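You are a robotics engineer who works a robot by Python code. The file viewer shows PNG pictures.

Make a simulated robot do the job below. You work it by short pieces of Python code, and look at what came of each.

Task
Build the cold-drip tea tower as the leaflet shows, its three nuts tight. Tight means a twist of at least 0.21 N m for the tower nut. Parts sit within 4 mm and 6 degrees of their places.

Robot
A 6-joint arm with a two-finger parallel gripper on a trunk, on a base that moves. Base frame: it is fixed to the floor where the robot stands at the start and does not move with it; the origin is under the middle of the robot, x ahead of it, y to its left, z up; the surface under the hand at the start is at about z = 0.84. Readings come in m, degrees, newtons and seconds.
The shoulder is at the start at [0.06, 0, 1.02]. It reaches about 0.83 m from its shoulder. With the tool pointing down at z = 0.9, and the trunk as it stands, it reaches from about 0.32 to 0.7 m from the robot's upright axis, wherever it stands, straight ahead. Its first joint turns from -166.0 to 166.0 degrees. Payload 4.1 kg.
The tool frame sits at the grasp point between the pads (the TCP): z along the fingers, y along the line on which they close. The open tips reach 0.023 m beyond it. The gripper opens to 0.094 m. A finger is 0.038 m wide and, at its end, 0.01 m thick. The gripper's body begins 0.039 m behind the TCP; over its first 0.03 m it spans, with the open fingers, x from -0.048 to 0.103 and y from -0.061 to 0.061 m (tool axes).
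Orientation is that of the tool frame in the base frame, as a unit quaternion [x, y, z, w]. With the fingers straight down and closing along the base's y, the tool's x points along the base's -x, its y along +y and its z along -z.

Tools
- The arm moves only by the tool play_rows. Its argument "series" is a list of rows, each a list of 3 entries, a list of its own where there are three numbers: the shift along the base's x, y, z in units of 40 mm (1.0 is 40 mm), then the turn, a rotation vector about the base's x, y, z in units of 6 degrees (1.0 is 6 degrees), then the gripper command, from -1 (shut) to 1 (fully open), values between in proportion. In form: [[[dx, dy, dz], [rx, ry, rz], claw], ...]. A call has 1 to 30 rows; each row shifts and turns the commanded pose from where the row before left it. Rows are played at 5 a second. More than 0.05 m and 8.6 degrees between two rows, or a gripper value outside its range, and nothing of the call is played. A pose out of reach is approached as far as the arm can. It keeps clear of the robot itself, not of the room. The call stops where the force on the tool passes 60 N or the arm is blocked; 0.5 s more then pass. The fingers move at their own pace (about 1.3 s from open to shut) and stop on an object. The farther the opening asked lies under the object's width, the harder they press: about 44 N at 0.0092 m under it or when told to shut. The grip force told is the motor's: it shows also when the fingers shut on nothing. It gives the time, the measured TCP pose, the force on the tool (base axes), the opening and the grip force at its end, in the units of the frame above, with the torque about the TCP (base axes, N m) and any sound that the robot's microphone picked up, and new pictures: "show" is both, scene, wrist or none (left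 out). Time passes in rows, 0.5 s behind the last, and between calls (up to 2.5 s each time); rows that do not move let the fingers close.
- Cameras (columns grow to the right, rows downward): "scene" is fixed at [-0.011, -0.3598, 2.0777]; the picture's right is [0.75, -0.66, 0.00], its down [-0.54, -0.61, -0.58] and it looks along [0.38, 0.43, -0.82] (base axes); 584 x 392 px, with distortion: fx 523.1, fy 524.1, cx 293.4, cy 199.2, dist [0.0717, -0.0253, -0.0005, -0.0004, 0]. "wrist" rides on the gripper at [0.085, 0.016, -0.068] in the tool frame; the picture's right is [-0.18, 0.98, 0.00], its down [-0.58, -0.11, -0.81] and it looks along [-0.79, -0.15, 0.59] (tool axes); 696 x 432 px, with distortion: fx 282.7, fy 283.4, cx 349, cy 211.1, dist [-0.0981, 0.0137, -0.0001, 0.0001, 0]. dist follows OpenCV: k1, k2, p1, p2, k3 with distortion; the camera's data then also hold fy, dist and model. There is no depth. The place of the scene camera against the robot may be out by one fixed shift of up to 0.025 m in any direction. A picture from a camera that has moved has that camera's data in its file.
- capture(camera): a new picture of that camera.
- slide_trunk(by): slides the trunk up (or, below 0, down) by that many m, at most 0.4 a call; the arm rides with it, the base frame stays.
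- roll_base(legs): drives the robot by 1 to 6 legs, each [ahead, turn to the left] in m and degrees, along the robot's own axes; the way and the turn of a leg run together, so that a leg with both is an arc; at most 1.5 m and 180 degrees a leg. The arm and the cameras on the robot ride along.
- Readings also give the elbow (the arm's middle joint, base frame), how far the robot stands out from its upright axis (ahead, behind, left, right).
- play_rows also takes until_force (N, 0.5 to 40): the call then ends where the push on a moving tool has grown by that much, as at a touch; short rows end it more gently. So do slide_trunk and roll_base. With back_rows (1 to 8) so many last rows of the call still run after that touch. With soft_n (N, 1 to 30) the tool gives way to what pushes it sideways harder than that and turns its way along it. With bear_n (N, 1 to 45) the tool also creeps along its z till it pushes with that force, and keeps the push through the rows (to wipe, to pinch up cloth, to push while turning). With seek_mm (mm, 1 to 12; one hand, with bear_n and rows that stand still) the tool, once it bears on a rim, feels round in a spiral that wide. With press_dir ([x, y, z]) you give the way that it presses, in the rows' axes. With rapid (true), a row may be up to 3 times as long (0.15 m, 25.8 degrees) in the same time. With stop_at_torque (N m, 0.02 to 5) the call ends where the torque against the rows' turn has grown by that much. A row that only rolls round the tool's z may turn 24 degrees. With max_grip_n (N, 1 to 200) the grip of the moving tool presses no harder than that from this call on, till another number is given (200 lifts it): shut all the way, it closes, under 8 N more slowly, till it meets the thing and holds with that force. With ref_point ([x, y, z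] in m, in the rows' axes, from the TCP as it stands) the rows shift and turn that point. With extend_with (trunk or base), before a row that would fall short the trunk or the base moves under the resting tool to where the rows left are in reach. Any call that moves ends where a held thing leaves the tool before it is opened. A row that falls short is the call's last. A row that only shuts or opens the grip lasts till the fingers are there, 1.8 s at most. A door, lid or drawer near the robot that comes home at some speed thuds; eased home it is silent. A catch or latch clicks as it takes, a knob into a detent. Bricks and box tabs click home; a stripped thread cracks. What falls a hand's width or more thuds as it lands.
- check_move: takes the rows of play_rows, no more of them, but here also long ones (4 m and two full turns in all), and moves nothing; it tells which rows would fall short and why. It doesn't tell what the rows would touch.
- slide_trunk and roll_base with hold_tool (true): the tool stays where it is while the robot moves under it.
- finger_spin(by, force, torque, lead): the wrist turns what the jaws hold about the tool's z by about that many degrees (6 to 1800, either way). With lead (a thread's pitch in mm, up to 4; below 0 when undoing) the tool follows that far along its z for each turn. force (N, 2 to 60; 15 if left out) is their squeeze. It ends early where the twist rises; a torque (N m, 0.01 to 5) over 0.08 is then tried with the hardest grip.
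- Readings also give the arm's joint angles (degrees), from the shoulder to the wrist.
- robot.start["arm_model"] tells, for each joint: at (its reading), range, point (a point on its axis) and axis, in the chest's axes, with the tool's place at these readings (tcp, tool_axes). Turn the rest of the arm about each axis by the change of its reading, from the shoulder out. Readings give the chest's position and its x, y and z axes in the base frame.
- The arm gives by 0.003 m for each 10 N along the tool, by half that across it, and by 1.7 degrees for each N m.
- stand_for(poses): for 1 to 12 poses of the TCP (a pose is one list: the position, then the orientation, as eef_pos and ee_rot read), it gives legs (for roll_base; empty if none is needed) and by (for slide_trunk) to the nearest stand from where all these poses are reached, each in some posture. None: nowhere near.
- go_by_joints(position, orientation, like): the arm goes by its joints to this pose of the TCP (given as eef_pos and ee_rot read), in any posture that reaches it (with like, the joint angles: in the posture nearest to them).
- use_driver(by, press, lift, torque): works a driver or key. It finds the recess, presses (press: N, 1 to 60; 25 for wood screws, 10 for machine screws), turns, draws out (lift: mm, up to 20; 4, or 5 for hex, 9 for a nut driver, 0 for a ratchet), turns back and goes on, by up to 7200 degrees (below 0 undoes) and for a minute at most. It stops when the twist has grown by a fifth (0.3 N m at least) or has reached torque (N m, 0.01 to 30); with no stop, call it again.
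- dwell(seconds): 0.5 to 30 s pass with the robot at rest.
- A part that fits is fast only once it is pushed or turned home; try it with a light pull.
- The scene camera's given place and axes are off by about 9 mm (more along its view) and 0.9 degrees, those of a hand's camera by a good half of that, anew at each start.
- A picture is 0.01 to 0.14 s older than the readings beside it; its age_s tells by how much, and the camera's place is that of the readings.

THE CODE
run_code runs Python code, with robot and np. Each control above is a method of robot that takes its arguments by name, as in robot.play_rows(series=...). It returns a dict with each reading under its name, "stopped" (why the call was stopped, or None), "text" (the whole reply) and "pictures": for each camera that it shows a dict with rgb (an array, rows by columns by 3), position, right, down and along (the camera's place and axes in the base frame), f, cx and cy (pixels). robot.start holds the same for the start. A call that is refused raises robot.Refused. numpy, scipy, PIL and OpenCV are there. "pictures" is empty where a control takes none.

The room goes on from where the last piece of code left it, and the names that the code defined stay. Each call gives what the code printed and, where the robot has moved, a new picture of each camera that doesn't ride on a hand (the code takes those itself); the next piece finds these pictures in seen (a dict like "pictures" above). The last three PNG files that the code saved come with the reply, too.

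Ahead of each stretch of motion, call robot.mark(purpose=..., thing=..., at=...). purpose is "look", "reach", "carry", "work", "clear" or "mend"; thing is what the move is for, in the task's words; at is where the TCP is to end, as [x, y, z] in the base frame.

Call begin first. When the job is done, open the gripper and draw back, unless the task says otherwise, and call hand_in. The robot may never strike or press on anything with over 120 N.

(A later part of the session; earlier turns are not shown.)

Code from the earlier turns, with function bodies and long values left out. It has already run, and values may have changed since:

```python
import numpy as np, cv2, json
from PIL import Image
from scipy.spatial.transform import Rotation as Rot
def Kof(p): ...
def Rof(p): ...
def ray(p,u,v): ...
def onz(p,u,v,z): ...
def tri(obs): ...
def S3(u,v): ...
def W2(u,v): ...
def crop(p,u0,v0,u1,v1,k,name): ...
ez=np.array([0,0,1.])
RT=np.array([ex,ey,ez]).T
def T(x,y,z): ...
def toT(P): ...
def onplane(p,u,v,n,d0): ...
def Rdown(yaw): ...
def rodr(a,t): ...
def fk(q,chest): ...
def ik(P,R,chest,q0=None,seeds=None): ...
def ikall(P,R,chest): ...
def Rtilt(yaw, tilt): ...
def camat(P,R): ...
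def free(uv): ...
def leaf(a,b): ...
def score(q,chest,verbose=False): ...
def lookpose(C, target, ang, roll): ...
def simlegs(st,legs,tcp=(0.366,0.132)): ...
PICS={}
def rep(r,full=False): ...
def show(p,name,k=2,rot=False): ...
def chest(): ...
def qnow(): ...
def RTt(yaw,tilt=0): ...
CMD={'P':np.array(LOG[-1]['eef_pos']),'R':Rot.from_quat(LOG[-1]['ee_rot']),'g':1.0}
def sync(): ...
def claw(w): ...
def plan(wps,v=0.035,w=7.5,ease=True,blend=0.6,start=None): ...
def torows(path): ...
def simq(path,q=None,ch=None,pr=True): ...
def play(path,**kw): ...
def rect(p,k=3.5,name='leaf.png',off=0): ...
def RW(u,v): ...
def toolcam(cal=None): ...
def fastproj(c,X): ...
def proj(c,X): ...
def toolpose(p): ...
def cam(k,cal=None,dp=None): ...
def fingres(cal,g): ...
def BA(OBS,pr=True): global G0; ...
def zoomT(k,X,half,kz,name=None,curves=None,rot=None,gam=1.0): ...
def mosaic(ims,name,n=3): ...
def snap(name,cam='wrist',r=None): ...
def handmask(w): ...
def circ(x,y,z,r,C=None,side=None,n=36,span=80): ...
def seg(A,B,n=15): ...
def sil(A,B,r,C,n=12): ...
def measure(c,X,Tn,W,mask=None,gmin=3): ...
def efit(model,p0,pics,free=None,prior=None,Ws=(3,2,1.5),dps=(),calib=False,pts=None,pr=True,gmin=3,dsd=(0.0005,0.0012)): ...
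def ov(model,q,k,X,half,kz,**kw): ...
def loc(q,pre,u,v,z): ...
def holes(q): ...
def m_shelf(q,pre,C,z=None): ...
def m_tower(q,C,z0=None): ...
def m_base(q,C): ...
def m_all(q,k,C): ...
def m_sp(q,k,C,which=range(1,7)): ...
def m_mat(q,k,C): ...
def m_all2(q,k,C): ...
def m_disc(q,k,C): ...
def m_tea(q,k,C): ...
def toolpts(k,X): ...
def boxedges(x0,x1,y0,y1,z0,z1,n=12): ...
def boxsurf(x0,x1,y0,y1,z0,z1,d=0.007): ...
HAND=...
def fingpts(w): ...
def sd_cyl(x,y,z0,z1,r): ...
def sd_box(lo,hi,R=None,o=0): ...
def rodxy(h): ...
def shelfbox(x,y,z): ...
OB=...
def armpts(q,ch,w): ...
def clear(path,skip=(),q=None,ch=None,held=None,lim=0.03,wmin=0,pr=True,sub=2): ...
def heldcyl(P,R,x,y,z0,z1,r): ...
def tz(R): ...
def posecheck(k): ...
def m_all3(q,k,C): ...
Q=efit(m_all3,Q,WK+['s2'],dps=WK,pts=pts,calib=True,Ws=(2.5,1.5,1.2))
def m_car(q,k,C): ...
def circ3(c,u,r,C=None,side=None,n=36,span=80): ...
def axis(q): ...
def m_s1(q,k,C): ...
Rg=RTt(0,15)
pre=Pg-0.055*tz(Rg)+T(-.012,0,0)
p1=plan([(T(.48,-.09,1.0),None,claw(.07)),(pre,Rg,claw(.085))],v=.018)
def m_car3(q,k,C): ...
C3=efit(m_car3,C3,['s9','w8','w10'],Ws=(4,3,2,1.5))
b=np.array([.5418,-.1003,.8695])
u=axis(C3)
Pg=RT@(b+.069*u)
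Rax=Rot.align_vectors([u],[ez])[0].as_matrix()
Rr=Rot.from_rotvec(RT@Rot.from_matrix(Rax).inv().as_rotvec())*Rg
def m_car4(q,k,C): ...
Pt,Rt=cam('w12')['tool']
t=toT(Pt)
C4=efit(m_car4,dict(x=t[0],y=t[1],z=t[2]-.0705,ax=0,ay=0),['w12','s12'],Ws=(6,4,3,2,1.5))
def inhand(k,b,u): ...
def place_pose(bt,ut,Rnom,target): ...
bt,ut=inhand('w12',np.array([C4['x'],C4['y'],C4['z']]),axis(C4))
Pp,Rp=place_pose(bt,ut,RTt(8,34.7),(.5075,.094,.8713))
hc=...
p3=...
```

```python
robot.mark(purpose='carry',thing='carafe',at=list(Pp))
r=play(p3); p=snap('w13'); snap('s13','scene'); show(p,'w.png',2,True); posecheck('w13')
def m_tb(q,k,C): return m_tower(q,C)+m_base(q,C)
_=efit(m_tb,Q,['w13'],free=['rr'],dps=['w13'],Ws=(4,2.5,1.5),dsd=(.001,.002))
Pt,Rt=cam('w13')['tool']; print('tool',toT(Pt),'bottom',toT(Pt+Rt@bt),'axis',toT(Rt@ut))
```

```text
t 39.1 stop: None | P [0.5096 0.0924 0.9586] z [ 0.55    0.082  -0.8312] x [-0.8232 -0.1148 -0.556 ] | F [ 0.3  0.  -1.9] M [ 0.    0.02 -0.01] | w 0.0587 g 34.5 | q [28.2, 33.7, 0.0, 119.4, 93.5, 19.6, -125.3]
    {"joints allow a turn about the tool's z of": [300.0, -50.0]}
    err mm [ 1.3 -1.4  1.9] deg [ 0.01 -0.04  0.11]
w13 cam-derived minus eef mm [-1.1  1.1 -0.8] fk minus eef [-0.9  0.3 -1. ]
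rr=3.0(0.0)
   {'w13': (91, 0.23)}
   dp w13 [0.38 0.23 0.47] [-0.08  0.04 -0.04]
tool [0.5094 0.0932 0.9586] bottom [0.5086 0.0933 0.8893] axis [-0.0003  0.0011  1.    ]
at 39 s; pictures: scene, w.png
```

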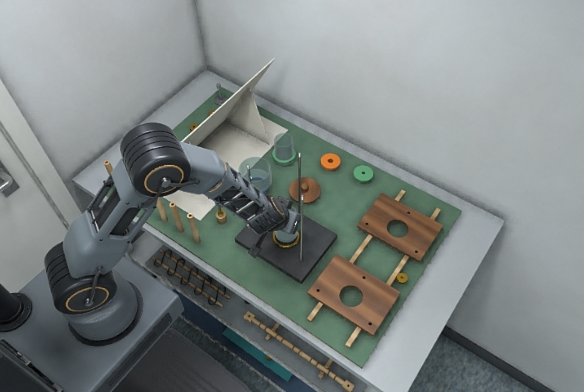

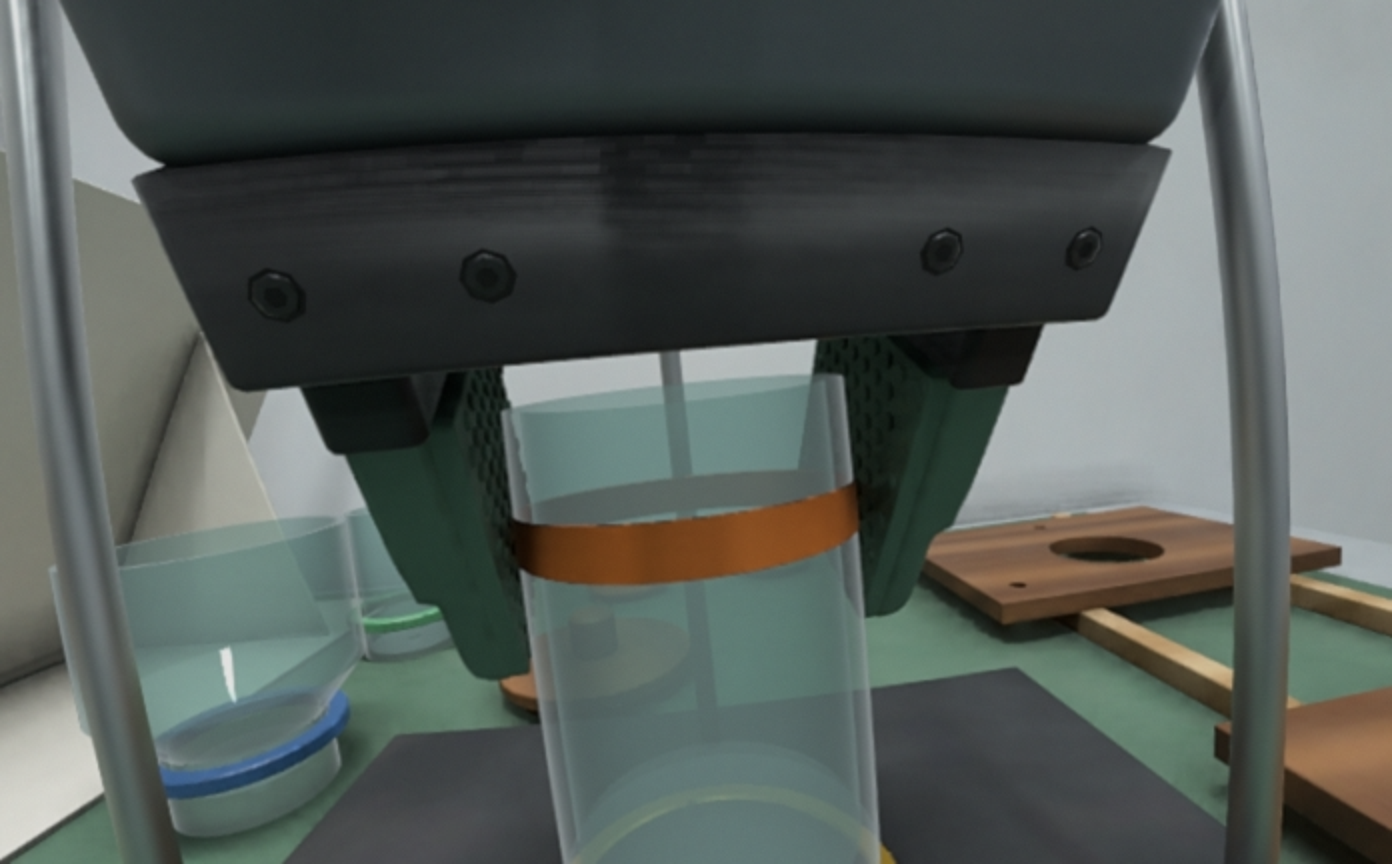

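```python
P1=CMD['P']+T(-.0011,.0008,-.006)
r=play(plan([(P1,None,None),(P1+[0,0,-.0145],None,None)],v=.004,ease=False,blend=0),until_force=4); snap('w14')
_=efit(m_tb,Q,['w14'],free=['rr'],dps=['w14'],Ws=(4,2.5,1.5),dsd=(.001,.002))
Pt,Rt=cam('w14')['tool']; print('tool',toT(Pt),'bottom',toT(Pt+Rt@bt),'axis',toT(Rt@ut)); show(PICS['w14'],'w.png',2,True)
```

```text
t 40.8 stop: stopped in row 6: the force on the tool changed by as much as was asked; the commanded pose now lies on the row's line, as far along as the tool got | P [0.5071 0.0949 0.9464] z [ 0.5517  0.0813 -0.8301] x [-0.8224 -0.1128 -0.5577] | F [-0.2 -0.5  1.7] M [0.04 0.01 0.01] | w 0.0587 g 34.5 | q [28.2, 35.5, 0.0, 119.5, 99.1, 19.8, -131.2]
    {"joints allow a turn about the tool's z of": [300.0, -40.0], 'stopped in row 6': "the force on the tool changed by as much as was asked; the commanded pose now lies on the row's line, as far along as the tool got"}
    err mm [0. 0. 0.] deg [0. 0. 0.]
rr=3.0(0.0)
   {'w14': (94, 0.15)}
   dp w14 [ 1.08 -0.28  0.06] [-0.07  0.06 -0.02]
tool [0.5073 0.0944 0.9457] bottom [0.5066 0.0946 0.8763] axis [-0.0011  0.0004  1.    ]
at 41 s; pictures: scene, w.png
```

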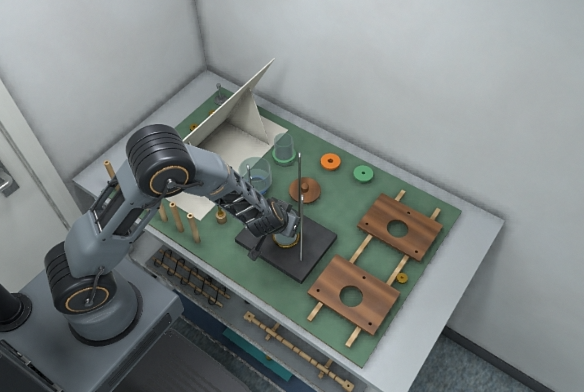

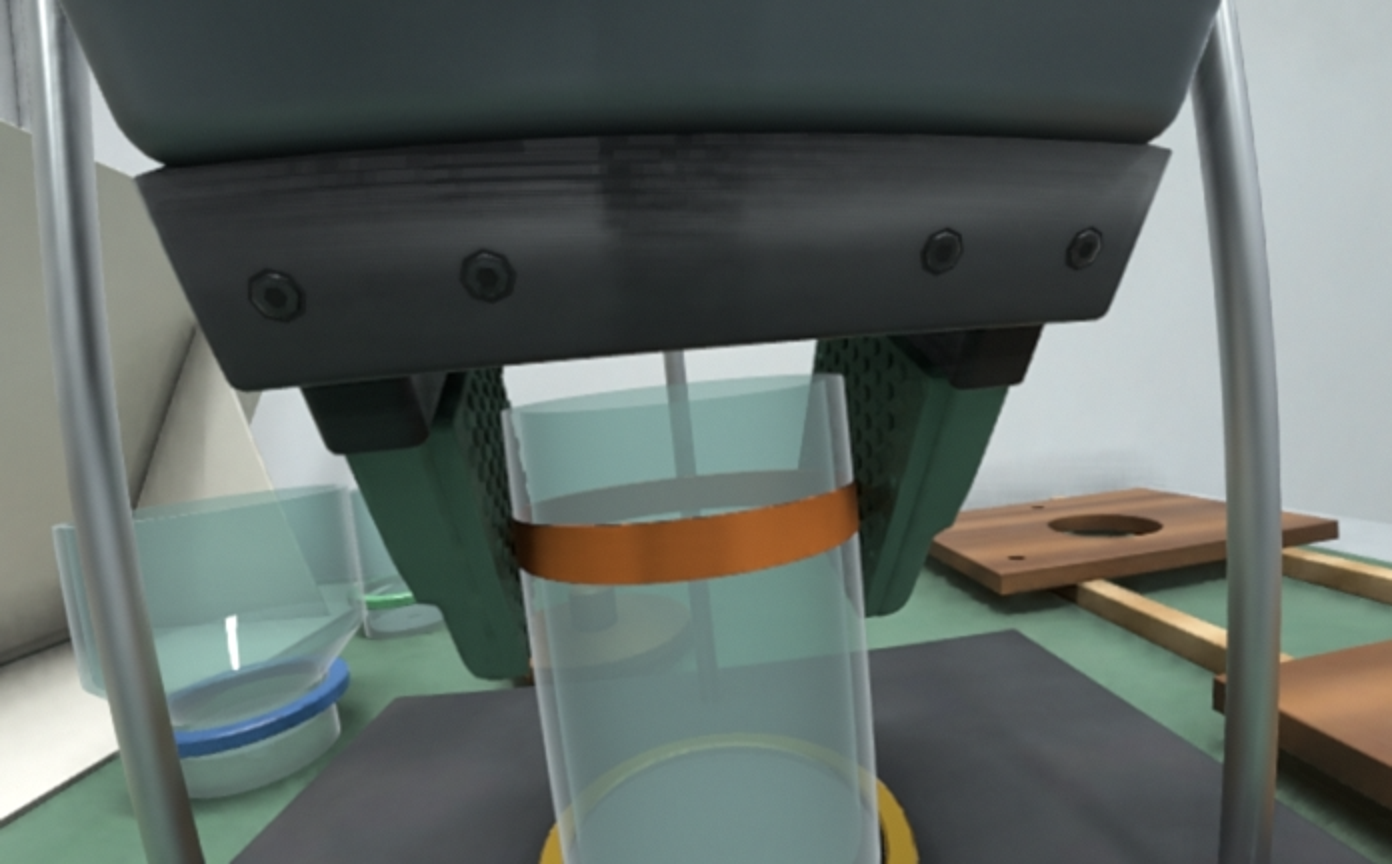

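```python
snap('s14','scene')
def m_ring(q,k,C):
    x,y=q['tx'],q['ty']; z=q['bz']
    return [circ(x,y,z+q['gh'],q['go'],C,'far',n=70,span=110),circ(x,y,z+q['gh'],q['gi'],C,'near',n=50),circ(x,y,z,q['gi'],C,'far',span=50),circ(x,y,z,q['go'],C,'near',span=50)]
RG=efit(m_ring,Q,['w8','w0','w3','w1'],free=['tx','ty','bz','gh','go','gi'],Ws=(2,1.5,1))
bb=toT(Pt+Rt@bt)
a=zoomT('w14',(.52,.094,.876),110,7,curves=[circ(bb[0],bb[1],bb[2],.0295,n=90)[0],circ(Q['tx'],Q['ty'],Q['bz']+Q['gh'],Q['go'],n=180)[0]],gam=.8)
Image.fromarray(np.ascontiguousarray(a[:950])).save('a.png')
mosaic([ov(m_ring,RG,'w8',(.5075,.094,.873),75,6),zoomT('s14',(.5075,.094,.885),25,14)],'b.png')
```

```text
tx=507.4(0.1) ty=94.1(0.0) bz=872.0(0.1) gh=4.4(0.1) go=35.6(0.0) gi=30.6(0.0)
   {'w8': (95, 0.15), 'w0': (94, 0.18), 'w3': (93, 0.17), 'w1': (95, 0.21)}
at 41 s; pictures: a.png, b.png
```

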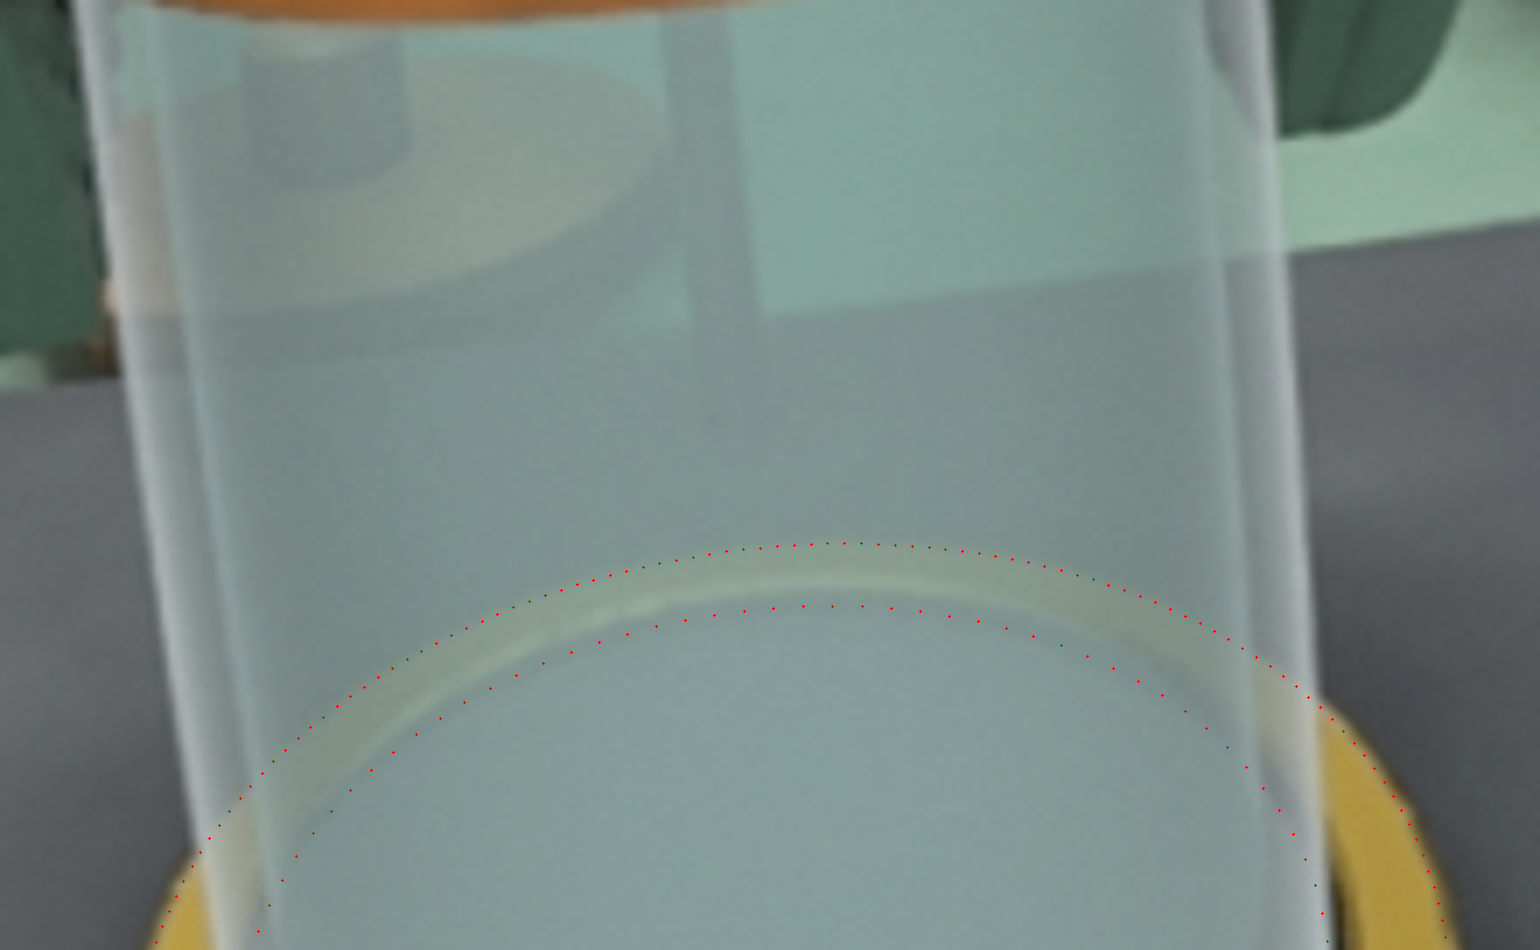

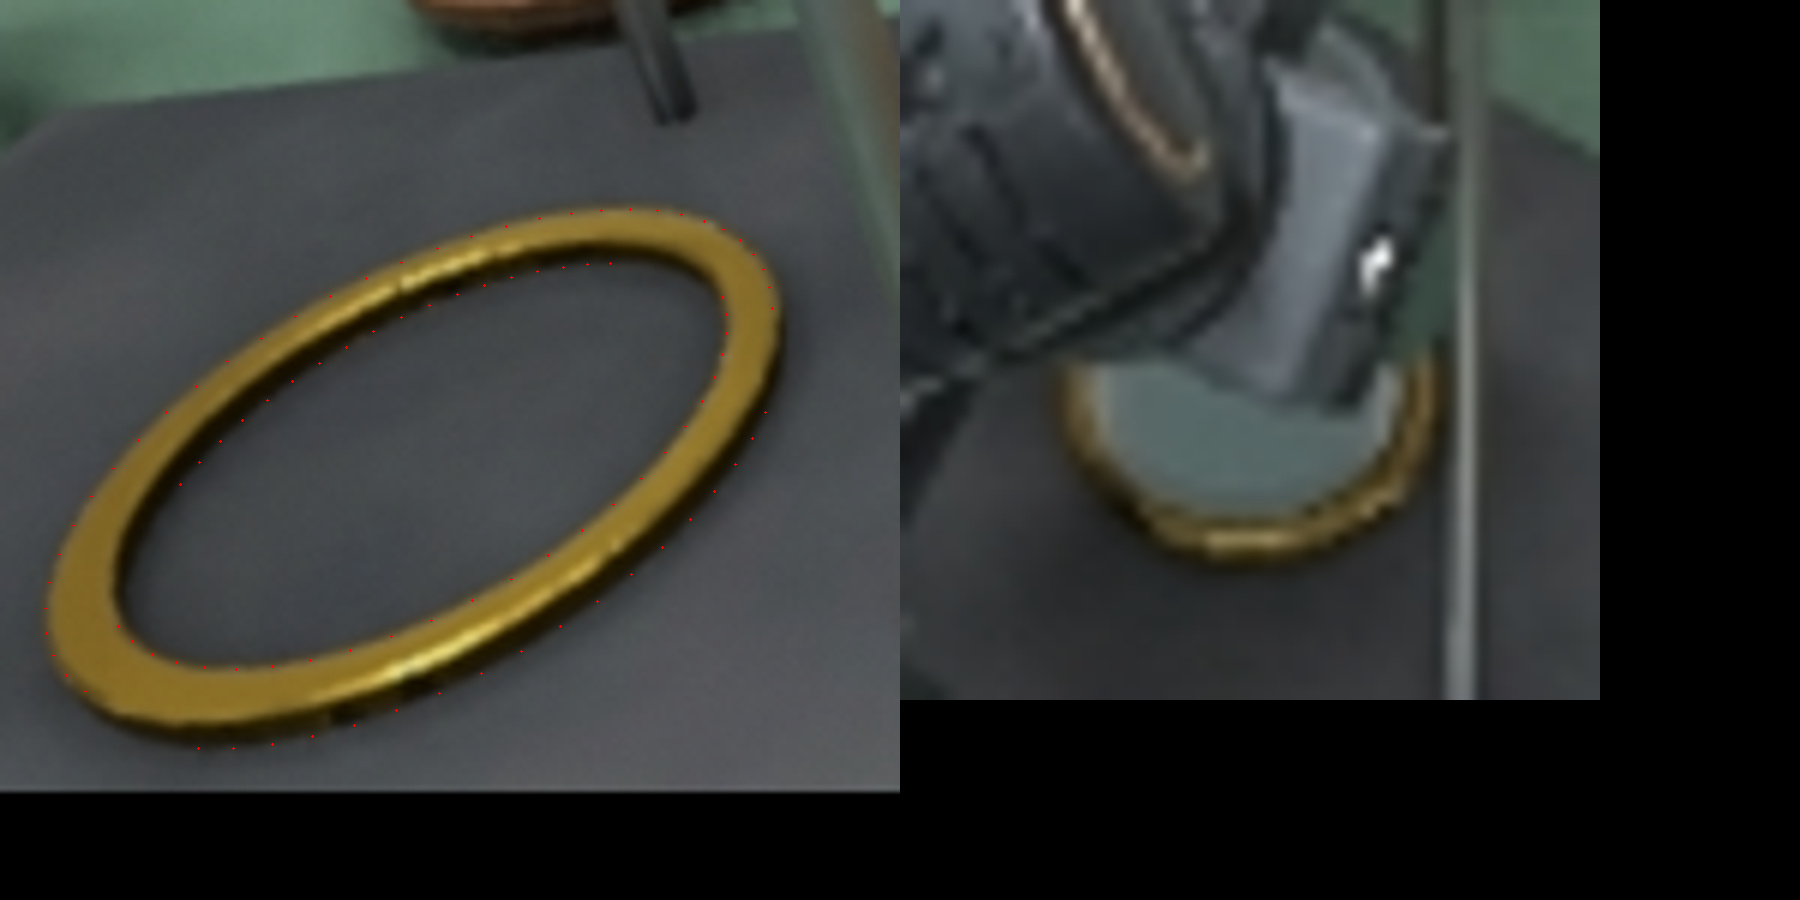

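```python
P1=CMD['P']+T(.0010,-.0005,.0003)
r=play([(P1,CMD['R'],-1),(P1,CMD['R'],-1)]+plan([(P1+[0,0,-.008],None,None)],v=.002,ease=False,blend=0,start=(P1,CMD['R'],-1)),until_force=5); snap('w15')
_=efit(m_tb,Q,['w15'],free=['rr'],dps=['w15'],Ws=(4,2.5,1.5),dsd=(.001,.002))
Pt,Rt=cam('w15')['tool']; print('tool',toT(Pt),'bottom',toT(Pt+Rt@bt),'axis',toT(Rt@ut)); show(PICS['w15'],'w.png',2,True)
```

```text
t 42.4 stop: stopped in row 5: the force on the tool changed by as much as was asked; the commanded pose now lies on the row's line, as far along as the tool got | P [0.5073 0.0944 0.9461] z [ 0.5496  0.0775 -0.8318] x [-0.824  -0.1138 -0.555 ] | F [2.  0.2 0.7] M [ 0.01  0.04 -0.01] | w 0.0587 g 34.9 | q [28.2, 35.6, 0.0, 119.4, 98.9, 19.8, -131.0]
    {"joints allow a turn about the tool's z of": [300.0, -40.0], 'stopped in row 5': "the force on the tool changed by as much as was asked; the commanded pose now lies on the row's line, as far along as the tool got"}
    err mm [0. 0. 0.] deg [0. 0. 0.]
rr=2.8(0.0)
   {'w15': (89, 0.19)}
   dp w15 [ 0.89 -0.21  0.07] [ 0.01  0.02 -0.02]
tool [0.5074 0.094  0.9454] bottom [0.5065 0.0941 0.876 ] axis [-0.0002  0.0012  1.    ]
at 42 s; pictures: scene, w.png
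```

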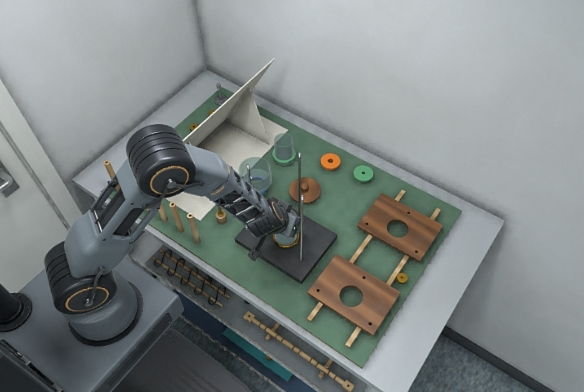

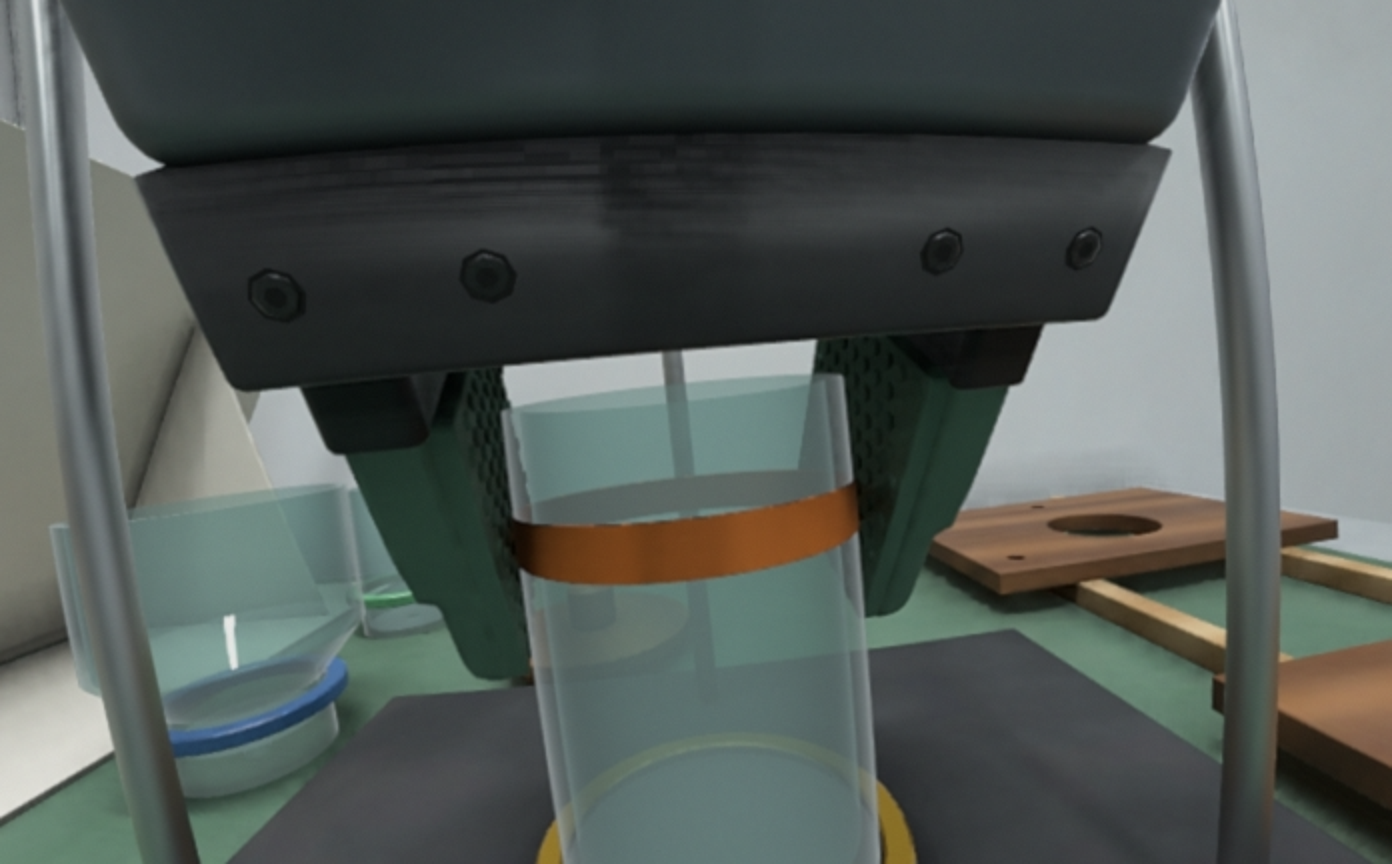

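```python
P1=CMD['P']+T(.0015,0,.0005)
r=play([(P1,CMD['R'],-1),(P1,CMD['R'],-1)]+plan([(P1+[0,0,-.008],None,None)],v=.002,ease=False,blend=0,start=(P1,CMD['R'],-1)),until_force=6); snap('w16')
_=efit(m_tb,Q,['w16'],free=['rr'],dps=['w16'],Ws=(4,2.5,1.5),dsd=(.001,.002))
Pt,Rt=cam('w16')['tool']; print('tool',toT(Pt),'bottom',toT(Pt+Rt@bt),'axis',toT(Rt@ut)); show(PICS['w16'],'w.png',2,True)
```

```text
t 44.5 stop: stopped in row 7: the force on the tool changed by as much as was asked; the commanded pose now lies on the row's line, as far along as the tool got | P [0.5091 0.0943 0.941 ] z [ 0.555   0.0804 -0.828 ] x [-0.8196 -0.1174 -0.5608] | F [-0.1 -0.5  0.8] M [ 0.07 -0.05  0.04] | w 0.0587 g 34.9 | q [28.1, 36.4, 0.0, 119.0, 100.8, 19.9, -133.1]
    {"joints allow a turn about the tool's z of": [300.0, -40.0], 'stopped in row 7': "the force on the tool changed by as much as was asked; the commanded pose now lies on the row's line, as far along as the tool got"}
    err mm [0. 0. 0.] deg [0. 0. 0.]
rr=3.0(0.0)
   {'w16': (85, 0.23)}
   dp w16 [ 0.45 -0.09  0.56] [-0.1  -0.02 -0.07]
tool [0.5093 0.0946 0.9415] bottom [0.5088 0.0944 0.8721] axis [-0.0056  0.0047  1.    ]
at 44 s; pictures: scene, w.png
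```

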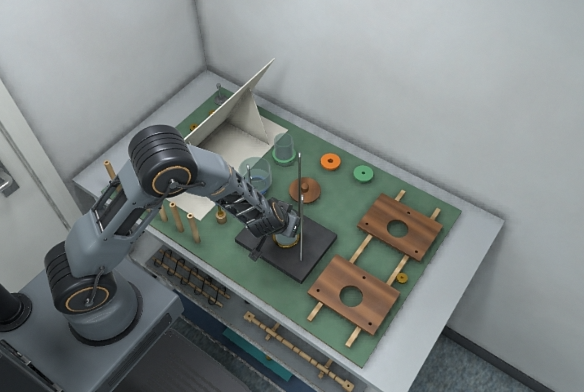

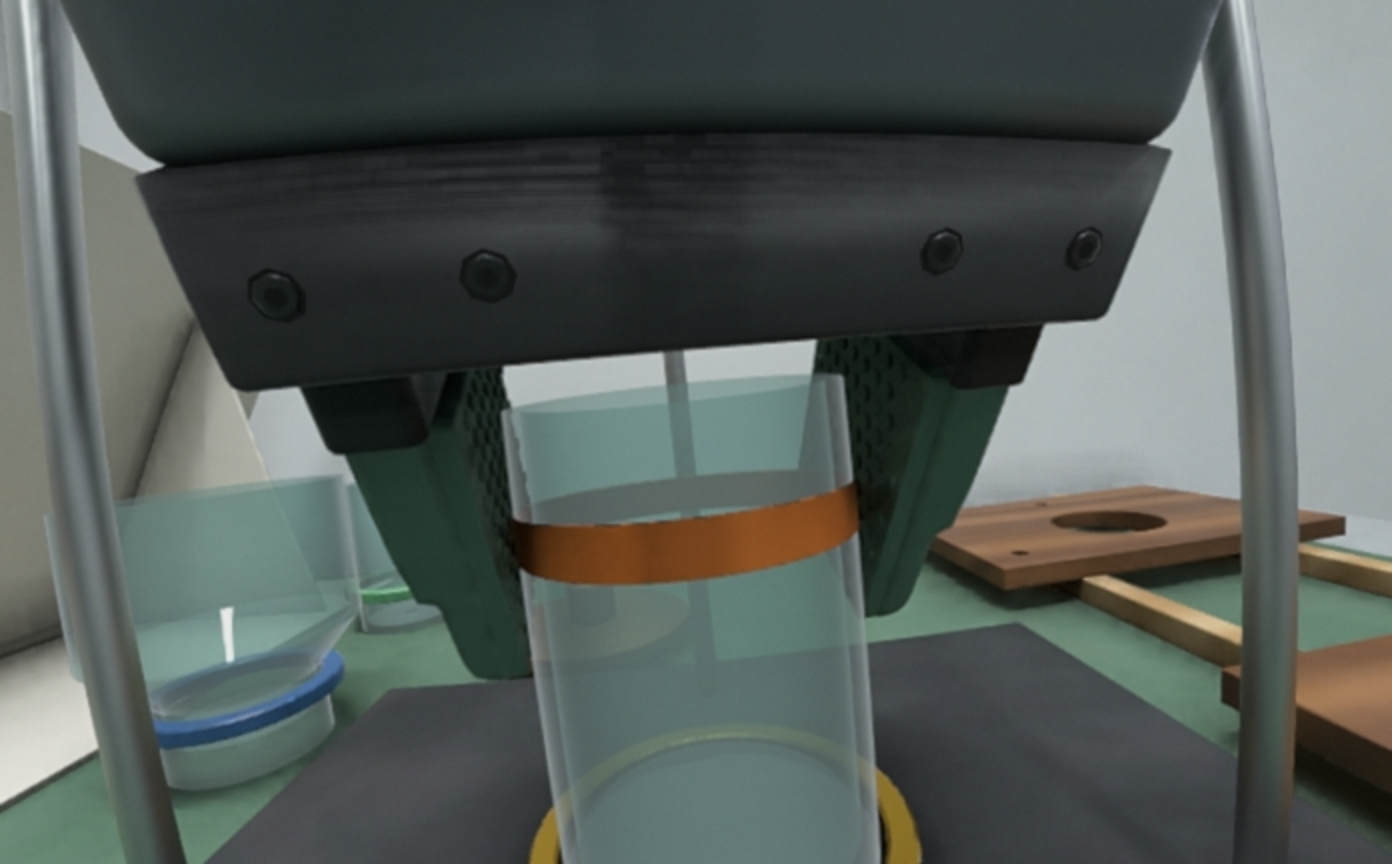

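```python
OB['car']=sd_cyl(.508,.094,.87,.958,.0295)
def m_fil(q,k,C):
    x,y=q['x'],q['y']; return [circ(x,y,q['d'],q['r'],C,'near',span=110)]
print('filter top',toT(tri([(cam('s2'),*S3(656,256)),(cam('w5'),*RW(296,842))])[0]),'disc',toT(onz(cam('w3'),*W2(937,357),0.853)),toT(onz(cam('s2'),*S3(661,297),0.853)))
print('nut1',toT(onz(cam('w3'),*W2(943,259),0.862)),toT(onz(cam('s2'),*S3(582,380),0.862)),'nut2',toT(onz(cam('w3'),*W2(924,320),0.862)))
def best_grasp(P,st,tilts,heads,skip,w=.075,zs=(1.02,1.09,1.155),top=1):
    out=[]
    for cz in zs:
        ch=(T(st[0],st[1],cz),13.3+st[2]); sh=toT(ch[0])+[.06,0,0]; bear=np.degrees(np.arctan2(P[1]-sh[1],P[0]-sh[0]))
        for tl in tilts:
            for hd in heads:
                h=bear if hd is None else hd
                q,e=ik(T(*P),RTt(h,tl),ch,[-bear,55,55,0,50,np.clip(bear-h,-160,160)*-1*-1])
                if e>3e-4 or q[2]<24: continue
                X,rad,na=armpts(q,ch,w); d={n:(f(X)-rad)[:na+len(HAND)].min() for n,f in OB.items() if n not in skip}; n=min(d,key=d.get)
                out.append((tl,round(h),cz,n,round(d[n]*1000),q.round(0).tolist()))
    return out
for y in (.34,.38,.42):
    print('stand y',y); st=(.068,y,0)
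    for nm,P,tl,hd,sk in [('olid',(.8014,.1414,.882),(20,25,30,35),[None],['ol']),('filter',(.826,.585,.915),(20,30,40,50),[None],['filter']),('sh1',(.4595,-.139,.882),(0,8,15),[0],['sh1']),('tea',(.7375,.2665,.918),(0,10),[0],['tea']),('nut1',(.673,.57,.873),(0,10),[None],[]),('nut2',(.755,.57,.873),(0,10,20),[None],[])]:
        o=best_grasp(P,st,tl,hd,sk); o=[a for a in o if a[4]>=8] or o
        print('  ',nm,sorted(o,key=lambda a:(a[0],-a[4]))[:1],[ (a[0],a[2],a[3],a[4]) for a in o][:6])
```

```text
filter top [0.8252 0.585  0.9159] disc [0.8265 0.5834 0.853 ] [0.8253 0.589  0.853 ]
nut1 [0.6741 0.5682 0.862 ] [0.6755 0.5703 0.862 ] nut2 [0.7534 0.5584 0.862 ]
stand y 0.34
   olid [(20, -16, 1.02, 'rodC', 11, [16.0, 70.0, 34.0, -0.0, 56.0, 0.0])] [(20, 1.02, 'rodC', 11), (25, 1.02, 'rodC', 11), (20, 1.09, 'rodC', 11), (25, 1.09, 'rodC', 11), (25, 1.155, 'rodC', 14)]
   filter [(40, 19, 1.155, 'leaf', 25, [-19.0, 79.0, 40.0, -0.0, 21.0, 0.0])] [(40, 1.09, 'leaf', 9), (50, 1.09, 'mat', 18), (40, 1.155, 'leaf', 25), (50, 1.155, 'mat', 18)]
   sh1 [(0, 0, 1.02, 'rodA', 52, [55.0, 52.0, 66.0, 0.0, 62.0, -55.0])] [(0, 1.02, 'rodA', 52), (8, 1.02, 'mat', 67), (15, 1.02, 'mat', 53), (0, 1.09, 'rodA', 52), (8, 1.09, 'mat', 67), (15, 1.09, 'mat', 53)]
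   tea [(0, 0, 1.09, 'gus', 16, [7.0, 62.0, 53.0, -0.0, 65.0, -7.0])] [(0, 1.09, 'gus', 16), (0, 1.155, 'gus', 16)]
   nut1 [(0, 23, 1.02, 'leaf', 25, [-23.0, 55.0, 63.0, -0.0, 63.0, 0.0])] [(0, 1.02, 'leaf', 25), (10, 1.02, 'leaf', 21), (0, 1.09, 'leaf', 25), (10, 1.09, 'leaf', 21), (0, 1.155, 'leaf', 25), (10, 1.155, 'leaf', 21)]
   nut2 [(10, 20, 1.155, 'leaf', 8, [-20.0, 84.0, 29.0, -0.0, 56.0, 0.0])] [(20, 1.09, 'leaf', 16), (10, 1.155, 'leaf', 8), (20, 1.155, 'leaf', 16)]
stand y 0.38
   olid [(25, -20, 1.155, 'leaf', 15, [20.0, 87.0, 25.0, -0.0, 43.0, 0.0])] [(25, 1.02, 'leaf', 10), (25, 1.09, 'leaf', 13), (25, 1.155, 'leaf', 15)]
   filter [(30, 16, 1.155, 'leaf', 32, [-16.0, 82.0, 31.0, -0.0, 37.0, 0.0])] [(40, 1.02, 'leaf', 17), (50, 1.02, 'mat', 18), (30, 1.09, 'leaf', 22), (40, 1.09, 'mat', 37), (50, 1.09, 'mat', 18), (30, 1.155, 'leaf', 32)]
   sh1 [(0, 0, 1.02, 'rodA', 47, [57.0, 60.0, 51.0, 0.0, 69.0, -57.0])] [(0, 1.02, 'rodA', 47), (8, 1.02, 'rodA', 64), (15, 1.02, 'mat', 53), (0, 1.09, 'rodA', 47), (8, 1.09, 'rodA', 64), (15, 1.09, 'mat', 53)]
   tea [(0, 0, 1.09, 'gus', 16, [11.0, 64.0, 49.0, -0.0, 67.0, -11.0])] [(0, 1.09, 'gus', 16), (0, 1.155, 'gus', 16)]
   nut1 [(0, 19, 1.02, 'leaf', 25, [-19.0, 52.0, 68.0, -0.0, 60.0, 0.0])] [(0, 1.02, 'leaf', 25), (10, 1.02, 'leaf', 21), (0, 1.09, 'leaf', 25), (10, 1.09, 'leaf', 21), (0, 1.155, 'leaf', 25), (10, 1.155, 'leaf', 21)]
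   nut2 [(10, 17, 1.02, 'filter', 10, [-17.0, 63.0, 46.0, -0.0, 60.0, 0.0])] [(10, 1.02, 'filter', 10), (20, 1.02, 'leaf', 17), (10, 1.09, 'filter', 10), (20, 1.09, 'leaf', 17), (10, 1.155, 'filter', 10), (20, 1.155, 'leaf', 17)]
stand y 0.42
   olid [(30, -22, 1.02, 'leaf', -11, [22.0, 70.0, 35.0, -0.0, 44.0, 0.0])] [(30, 1.02, 'leaf', -11), (35, 1.02, 'leaf', -17), (30, 1.09, 'leaf', -12), (35, 1.09, 'leaf', -4), (35, 1.155, 'lid', -3)]
   filter [(30, 13, 1.09, 'leaf', 48, [-13.0, 69.0, 44.0, -0.0, 37.0, 0.0])] [(30, 1.02, 'leaf', 31), (40, 1.02, 'mat', 37), (50, 1.02, 'mat', 18), (30, 1.09, 'leaf', 48), (40, 1.09, 'mat', 37), (50, 1.09, 'mat', 18)]
   sh1 [(8, 0, 1.02, 'rodA', 60, [61.0, 68.0, 37.0, 7.0, 72.0, -63.0])] [(8, 1.02, 'rodA', 60), (15, 1.02, 'mat', 53), (8, 1.09, 'rodA', 60), (15, 1.09, 'mat', 53), (8, 1.155, 'rodA', 60), (15, 1.155, 'mat', 53)]
   tea [(0, 0, 1.155, 'gus', 16, [14.0, 73.0, 42.0, -0.0, 64.0, -14.0])] [(0, 1.155, 'gus', 16)]
   nut1 [(0, 15, 1.02, 'leaf', 26, [-15.0, 49.0, 73.0, -0.0, 58.0, 0.0])] [(0, 1.02, 'leaf', 26), (10, 1.02, 'leaf', 22), (0, 1.09, 'leaf', 26), (10, 1.09, 'leaf', 22), (0, 1.155, 'leaf', 26), (10, 1.155, 'leaf', 22)]
   nut2 [(10, 13, 1.02, 'filter', 11, [-13.0, 60.0, 52.0, -0.0, 57.0, 0.0])] [(10, 1.02, 'filter', 11), (20, 1.02, 'leaf', 19), (10, 1.09, 'filter', 11), (20, 1.09, 'leaf', 19), (10, 1.155, 'filter', 11), (20, 1.155, 'leaf', 19)]
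at 44 s; pictures: none, as the robot has not moved
```

```python
P,R=CMD['P'],CMD['R']; g=claw(.078)
p1=[(P,R,g)]+plan([(P-0.06*tz(R),R,g),(T(.43,.09,1.08),RTt(4,28),g),(T(.44,.09,1.215),RTt(-10,20),g)],v=.035,blend=1.0,start=(P,R,g))
clear(p1)
robot.mark(purpose='clear',thing='carafe',at=list(p1[-1][0]))
r=play(p1); snap('w17'); snap('s17','scene')
def stand(): 
    c,h=chest(); t=toT(c); return t[0],t[1],h-13.3
print(stand())
rel=Rot.from_euler('z',-chest()[1],degrees=True).apply(CMD['P']-chest()[0])
print(simlegs(stand(),[[-.184,0],[0,43.5],[.266,-43.3]],rel[:2]))
mosaic([zoomT('s17',(.5075,.094,.91),35,10)],'a.png'); show(PICS['w17'],'w.png',2,True)
```

```text
n 11 maxerr 0.0 qmin [  28.   -3.  113.    8.   20. -133.] qmax [ 33.  36. 129. 101.  51. -22.] maxstep [ 2.  6.  5. 16.  7. 17.] end [ 28.  -3. 113.   8.  51. -22.]
   clear: car 8@0 hand, rodA 12@1 finger, rodC 21@4 finger
t 47.5 stop: None | P [0.4399 0.0912 1.2154] z [ 0.3332 -0.0618 -0.9408] x [-0.9254  0.1696 -0.3389] | F [-0.4  0.5  0.1] M [ 0.03 -0.02 -0.01] | w 0.0777 g 0.0 | q [27.4, -2.5, 0.0, 112.5, 7.4, 51.4, -21.1]
    {"joints allow a turn about the tool's z of": [190.0, -150.0]}
    err mm [-0.1  1.2  0.4] deg [-0.01  0.2  -0.4 ]
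(np.float64(0.010686918579089478), np.float64(0.2669000370387459), np.float64(-0.3977104824883586))
([(np.float64(-0.173), np.float64(0.268), np.float64(-0.4), np.float64(0.256), np.float64(0.091)), (np.float64(-0.173), np.float64(0.268), np.float64(43.1), np.float64(0.26), np.float64(0.435)), (np.float64(0.068), np.float64(0.363), np.float64(-0.2), np.float64(0.498), np.float64(0.188))], np.float64(0.32433956803131825), np.float64(0.6815577496150651))
at 48 s; pictures: scene, a.png, w.png
```

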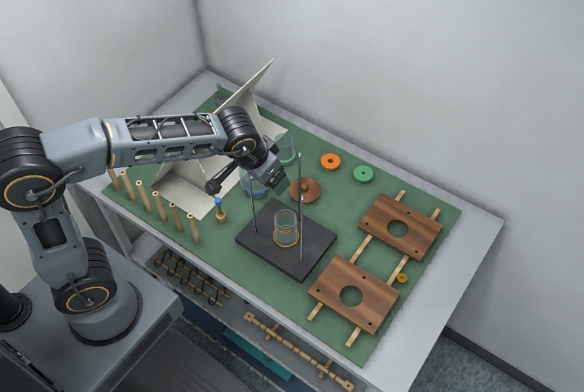

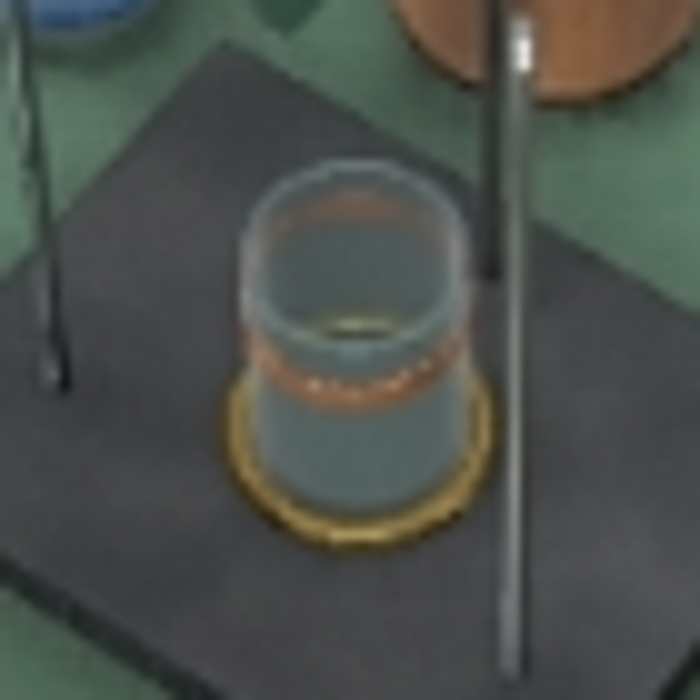

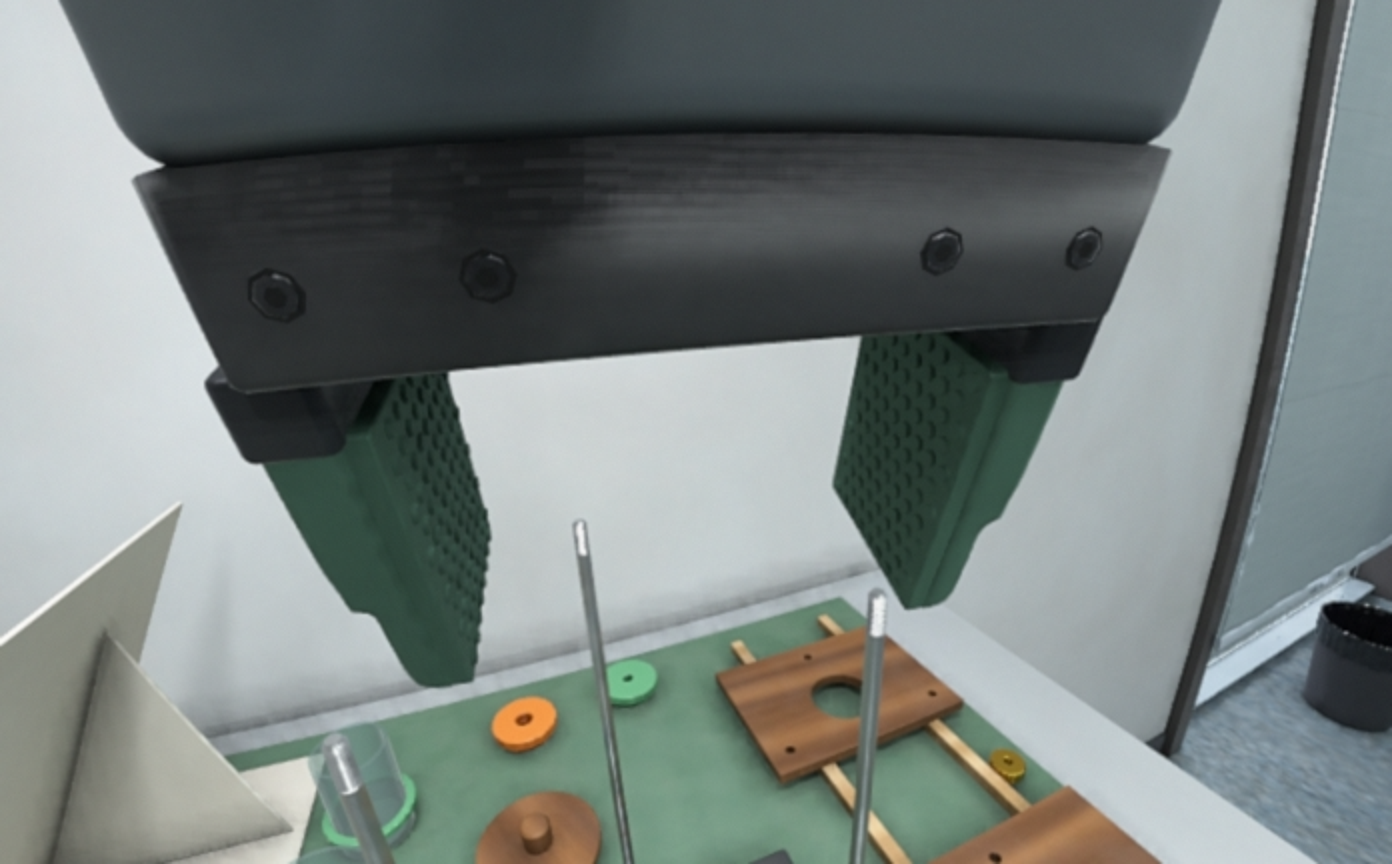

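```python
robot.mark(purpose='reach',thing='orange lid',at=list(T(.8014,.1414,.882)))
r=rep(robot.roll_base(legs=[[-.184,0],[0,43.5],[.264,-43.2]])); sync(); print(stand(),r['robot x, y, heading'])
p=snap('w18'); snap('s18','scene'); show(p,'w.png',2,True); posecheck('w18')
crop(PICS['w17'],490,30,560,90,14,'a.png')
```

```text
t 53.1 stop: None | P [0.4979 0.194  1.215 ] z [ 0.3322 -0.0568 -0.9415] x [-0.9287  0.1545 -0.337 ] | F [ 0.6  0.2 -0.3] M [0.   0.   0.01] | w 0.0777 g 0.0 | q [27.4, -2.4, 0.0, 112.5, 7.6, 51.4, -21.3]
(np.float64(0.064720545382206), np.float64(0.36376771572726163), np.float64(0.3096146574805996)) [-0.0177, 0.3697, 13.6]
w18 cam-derived minus eef mm [-1.1 -0.3  0.1] fk minus eef [-1.1  0.3 -0.5]
at 53 s; pictures: scene, w.png, a.png
```

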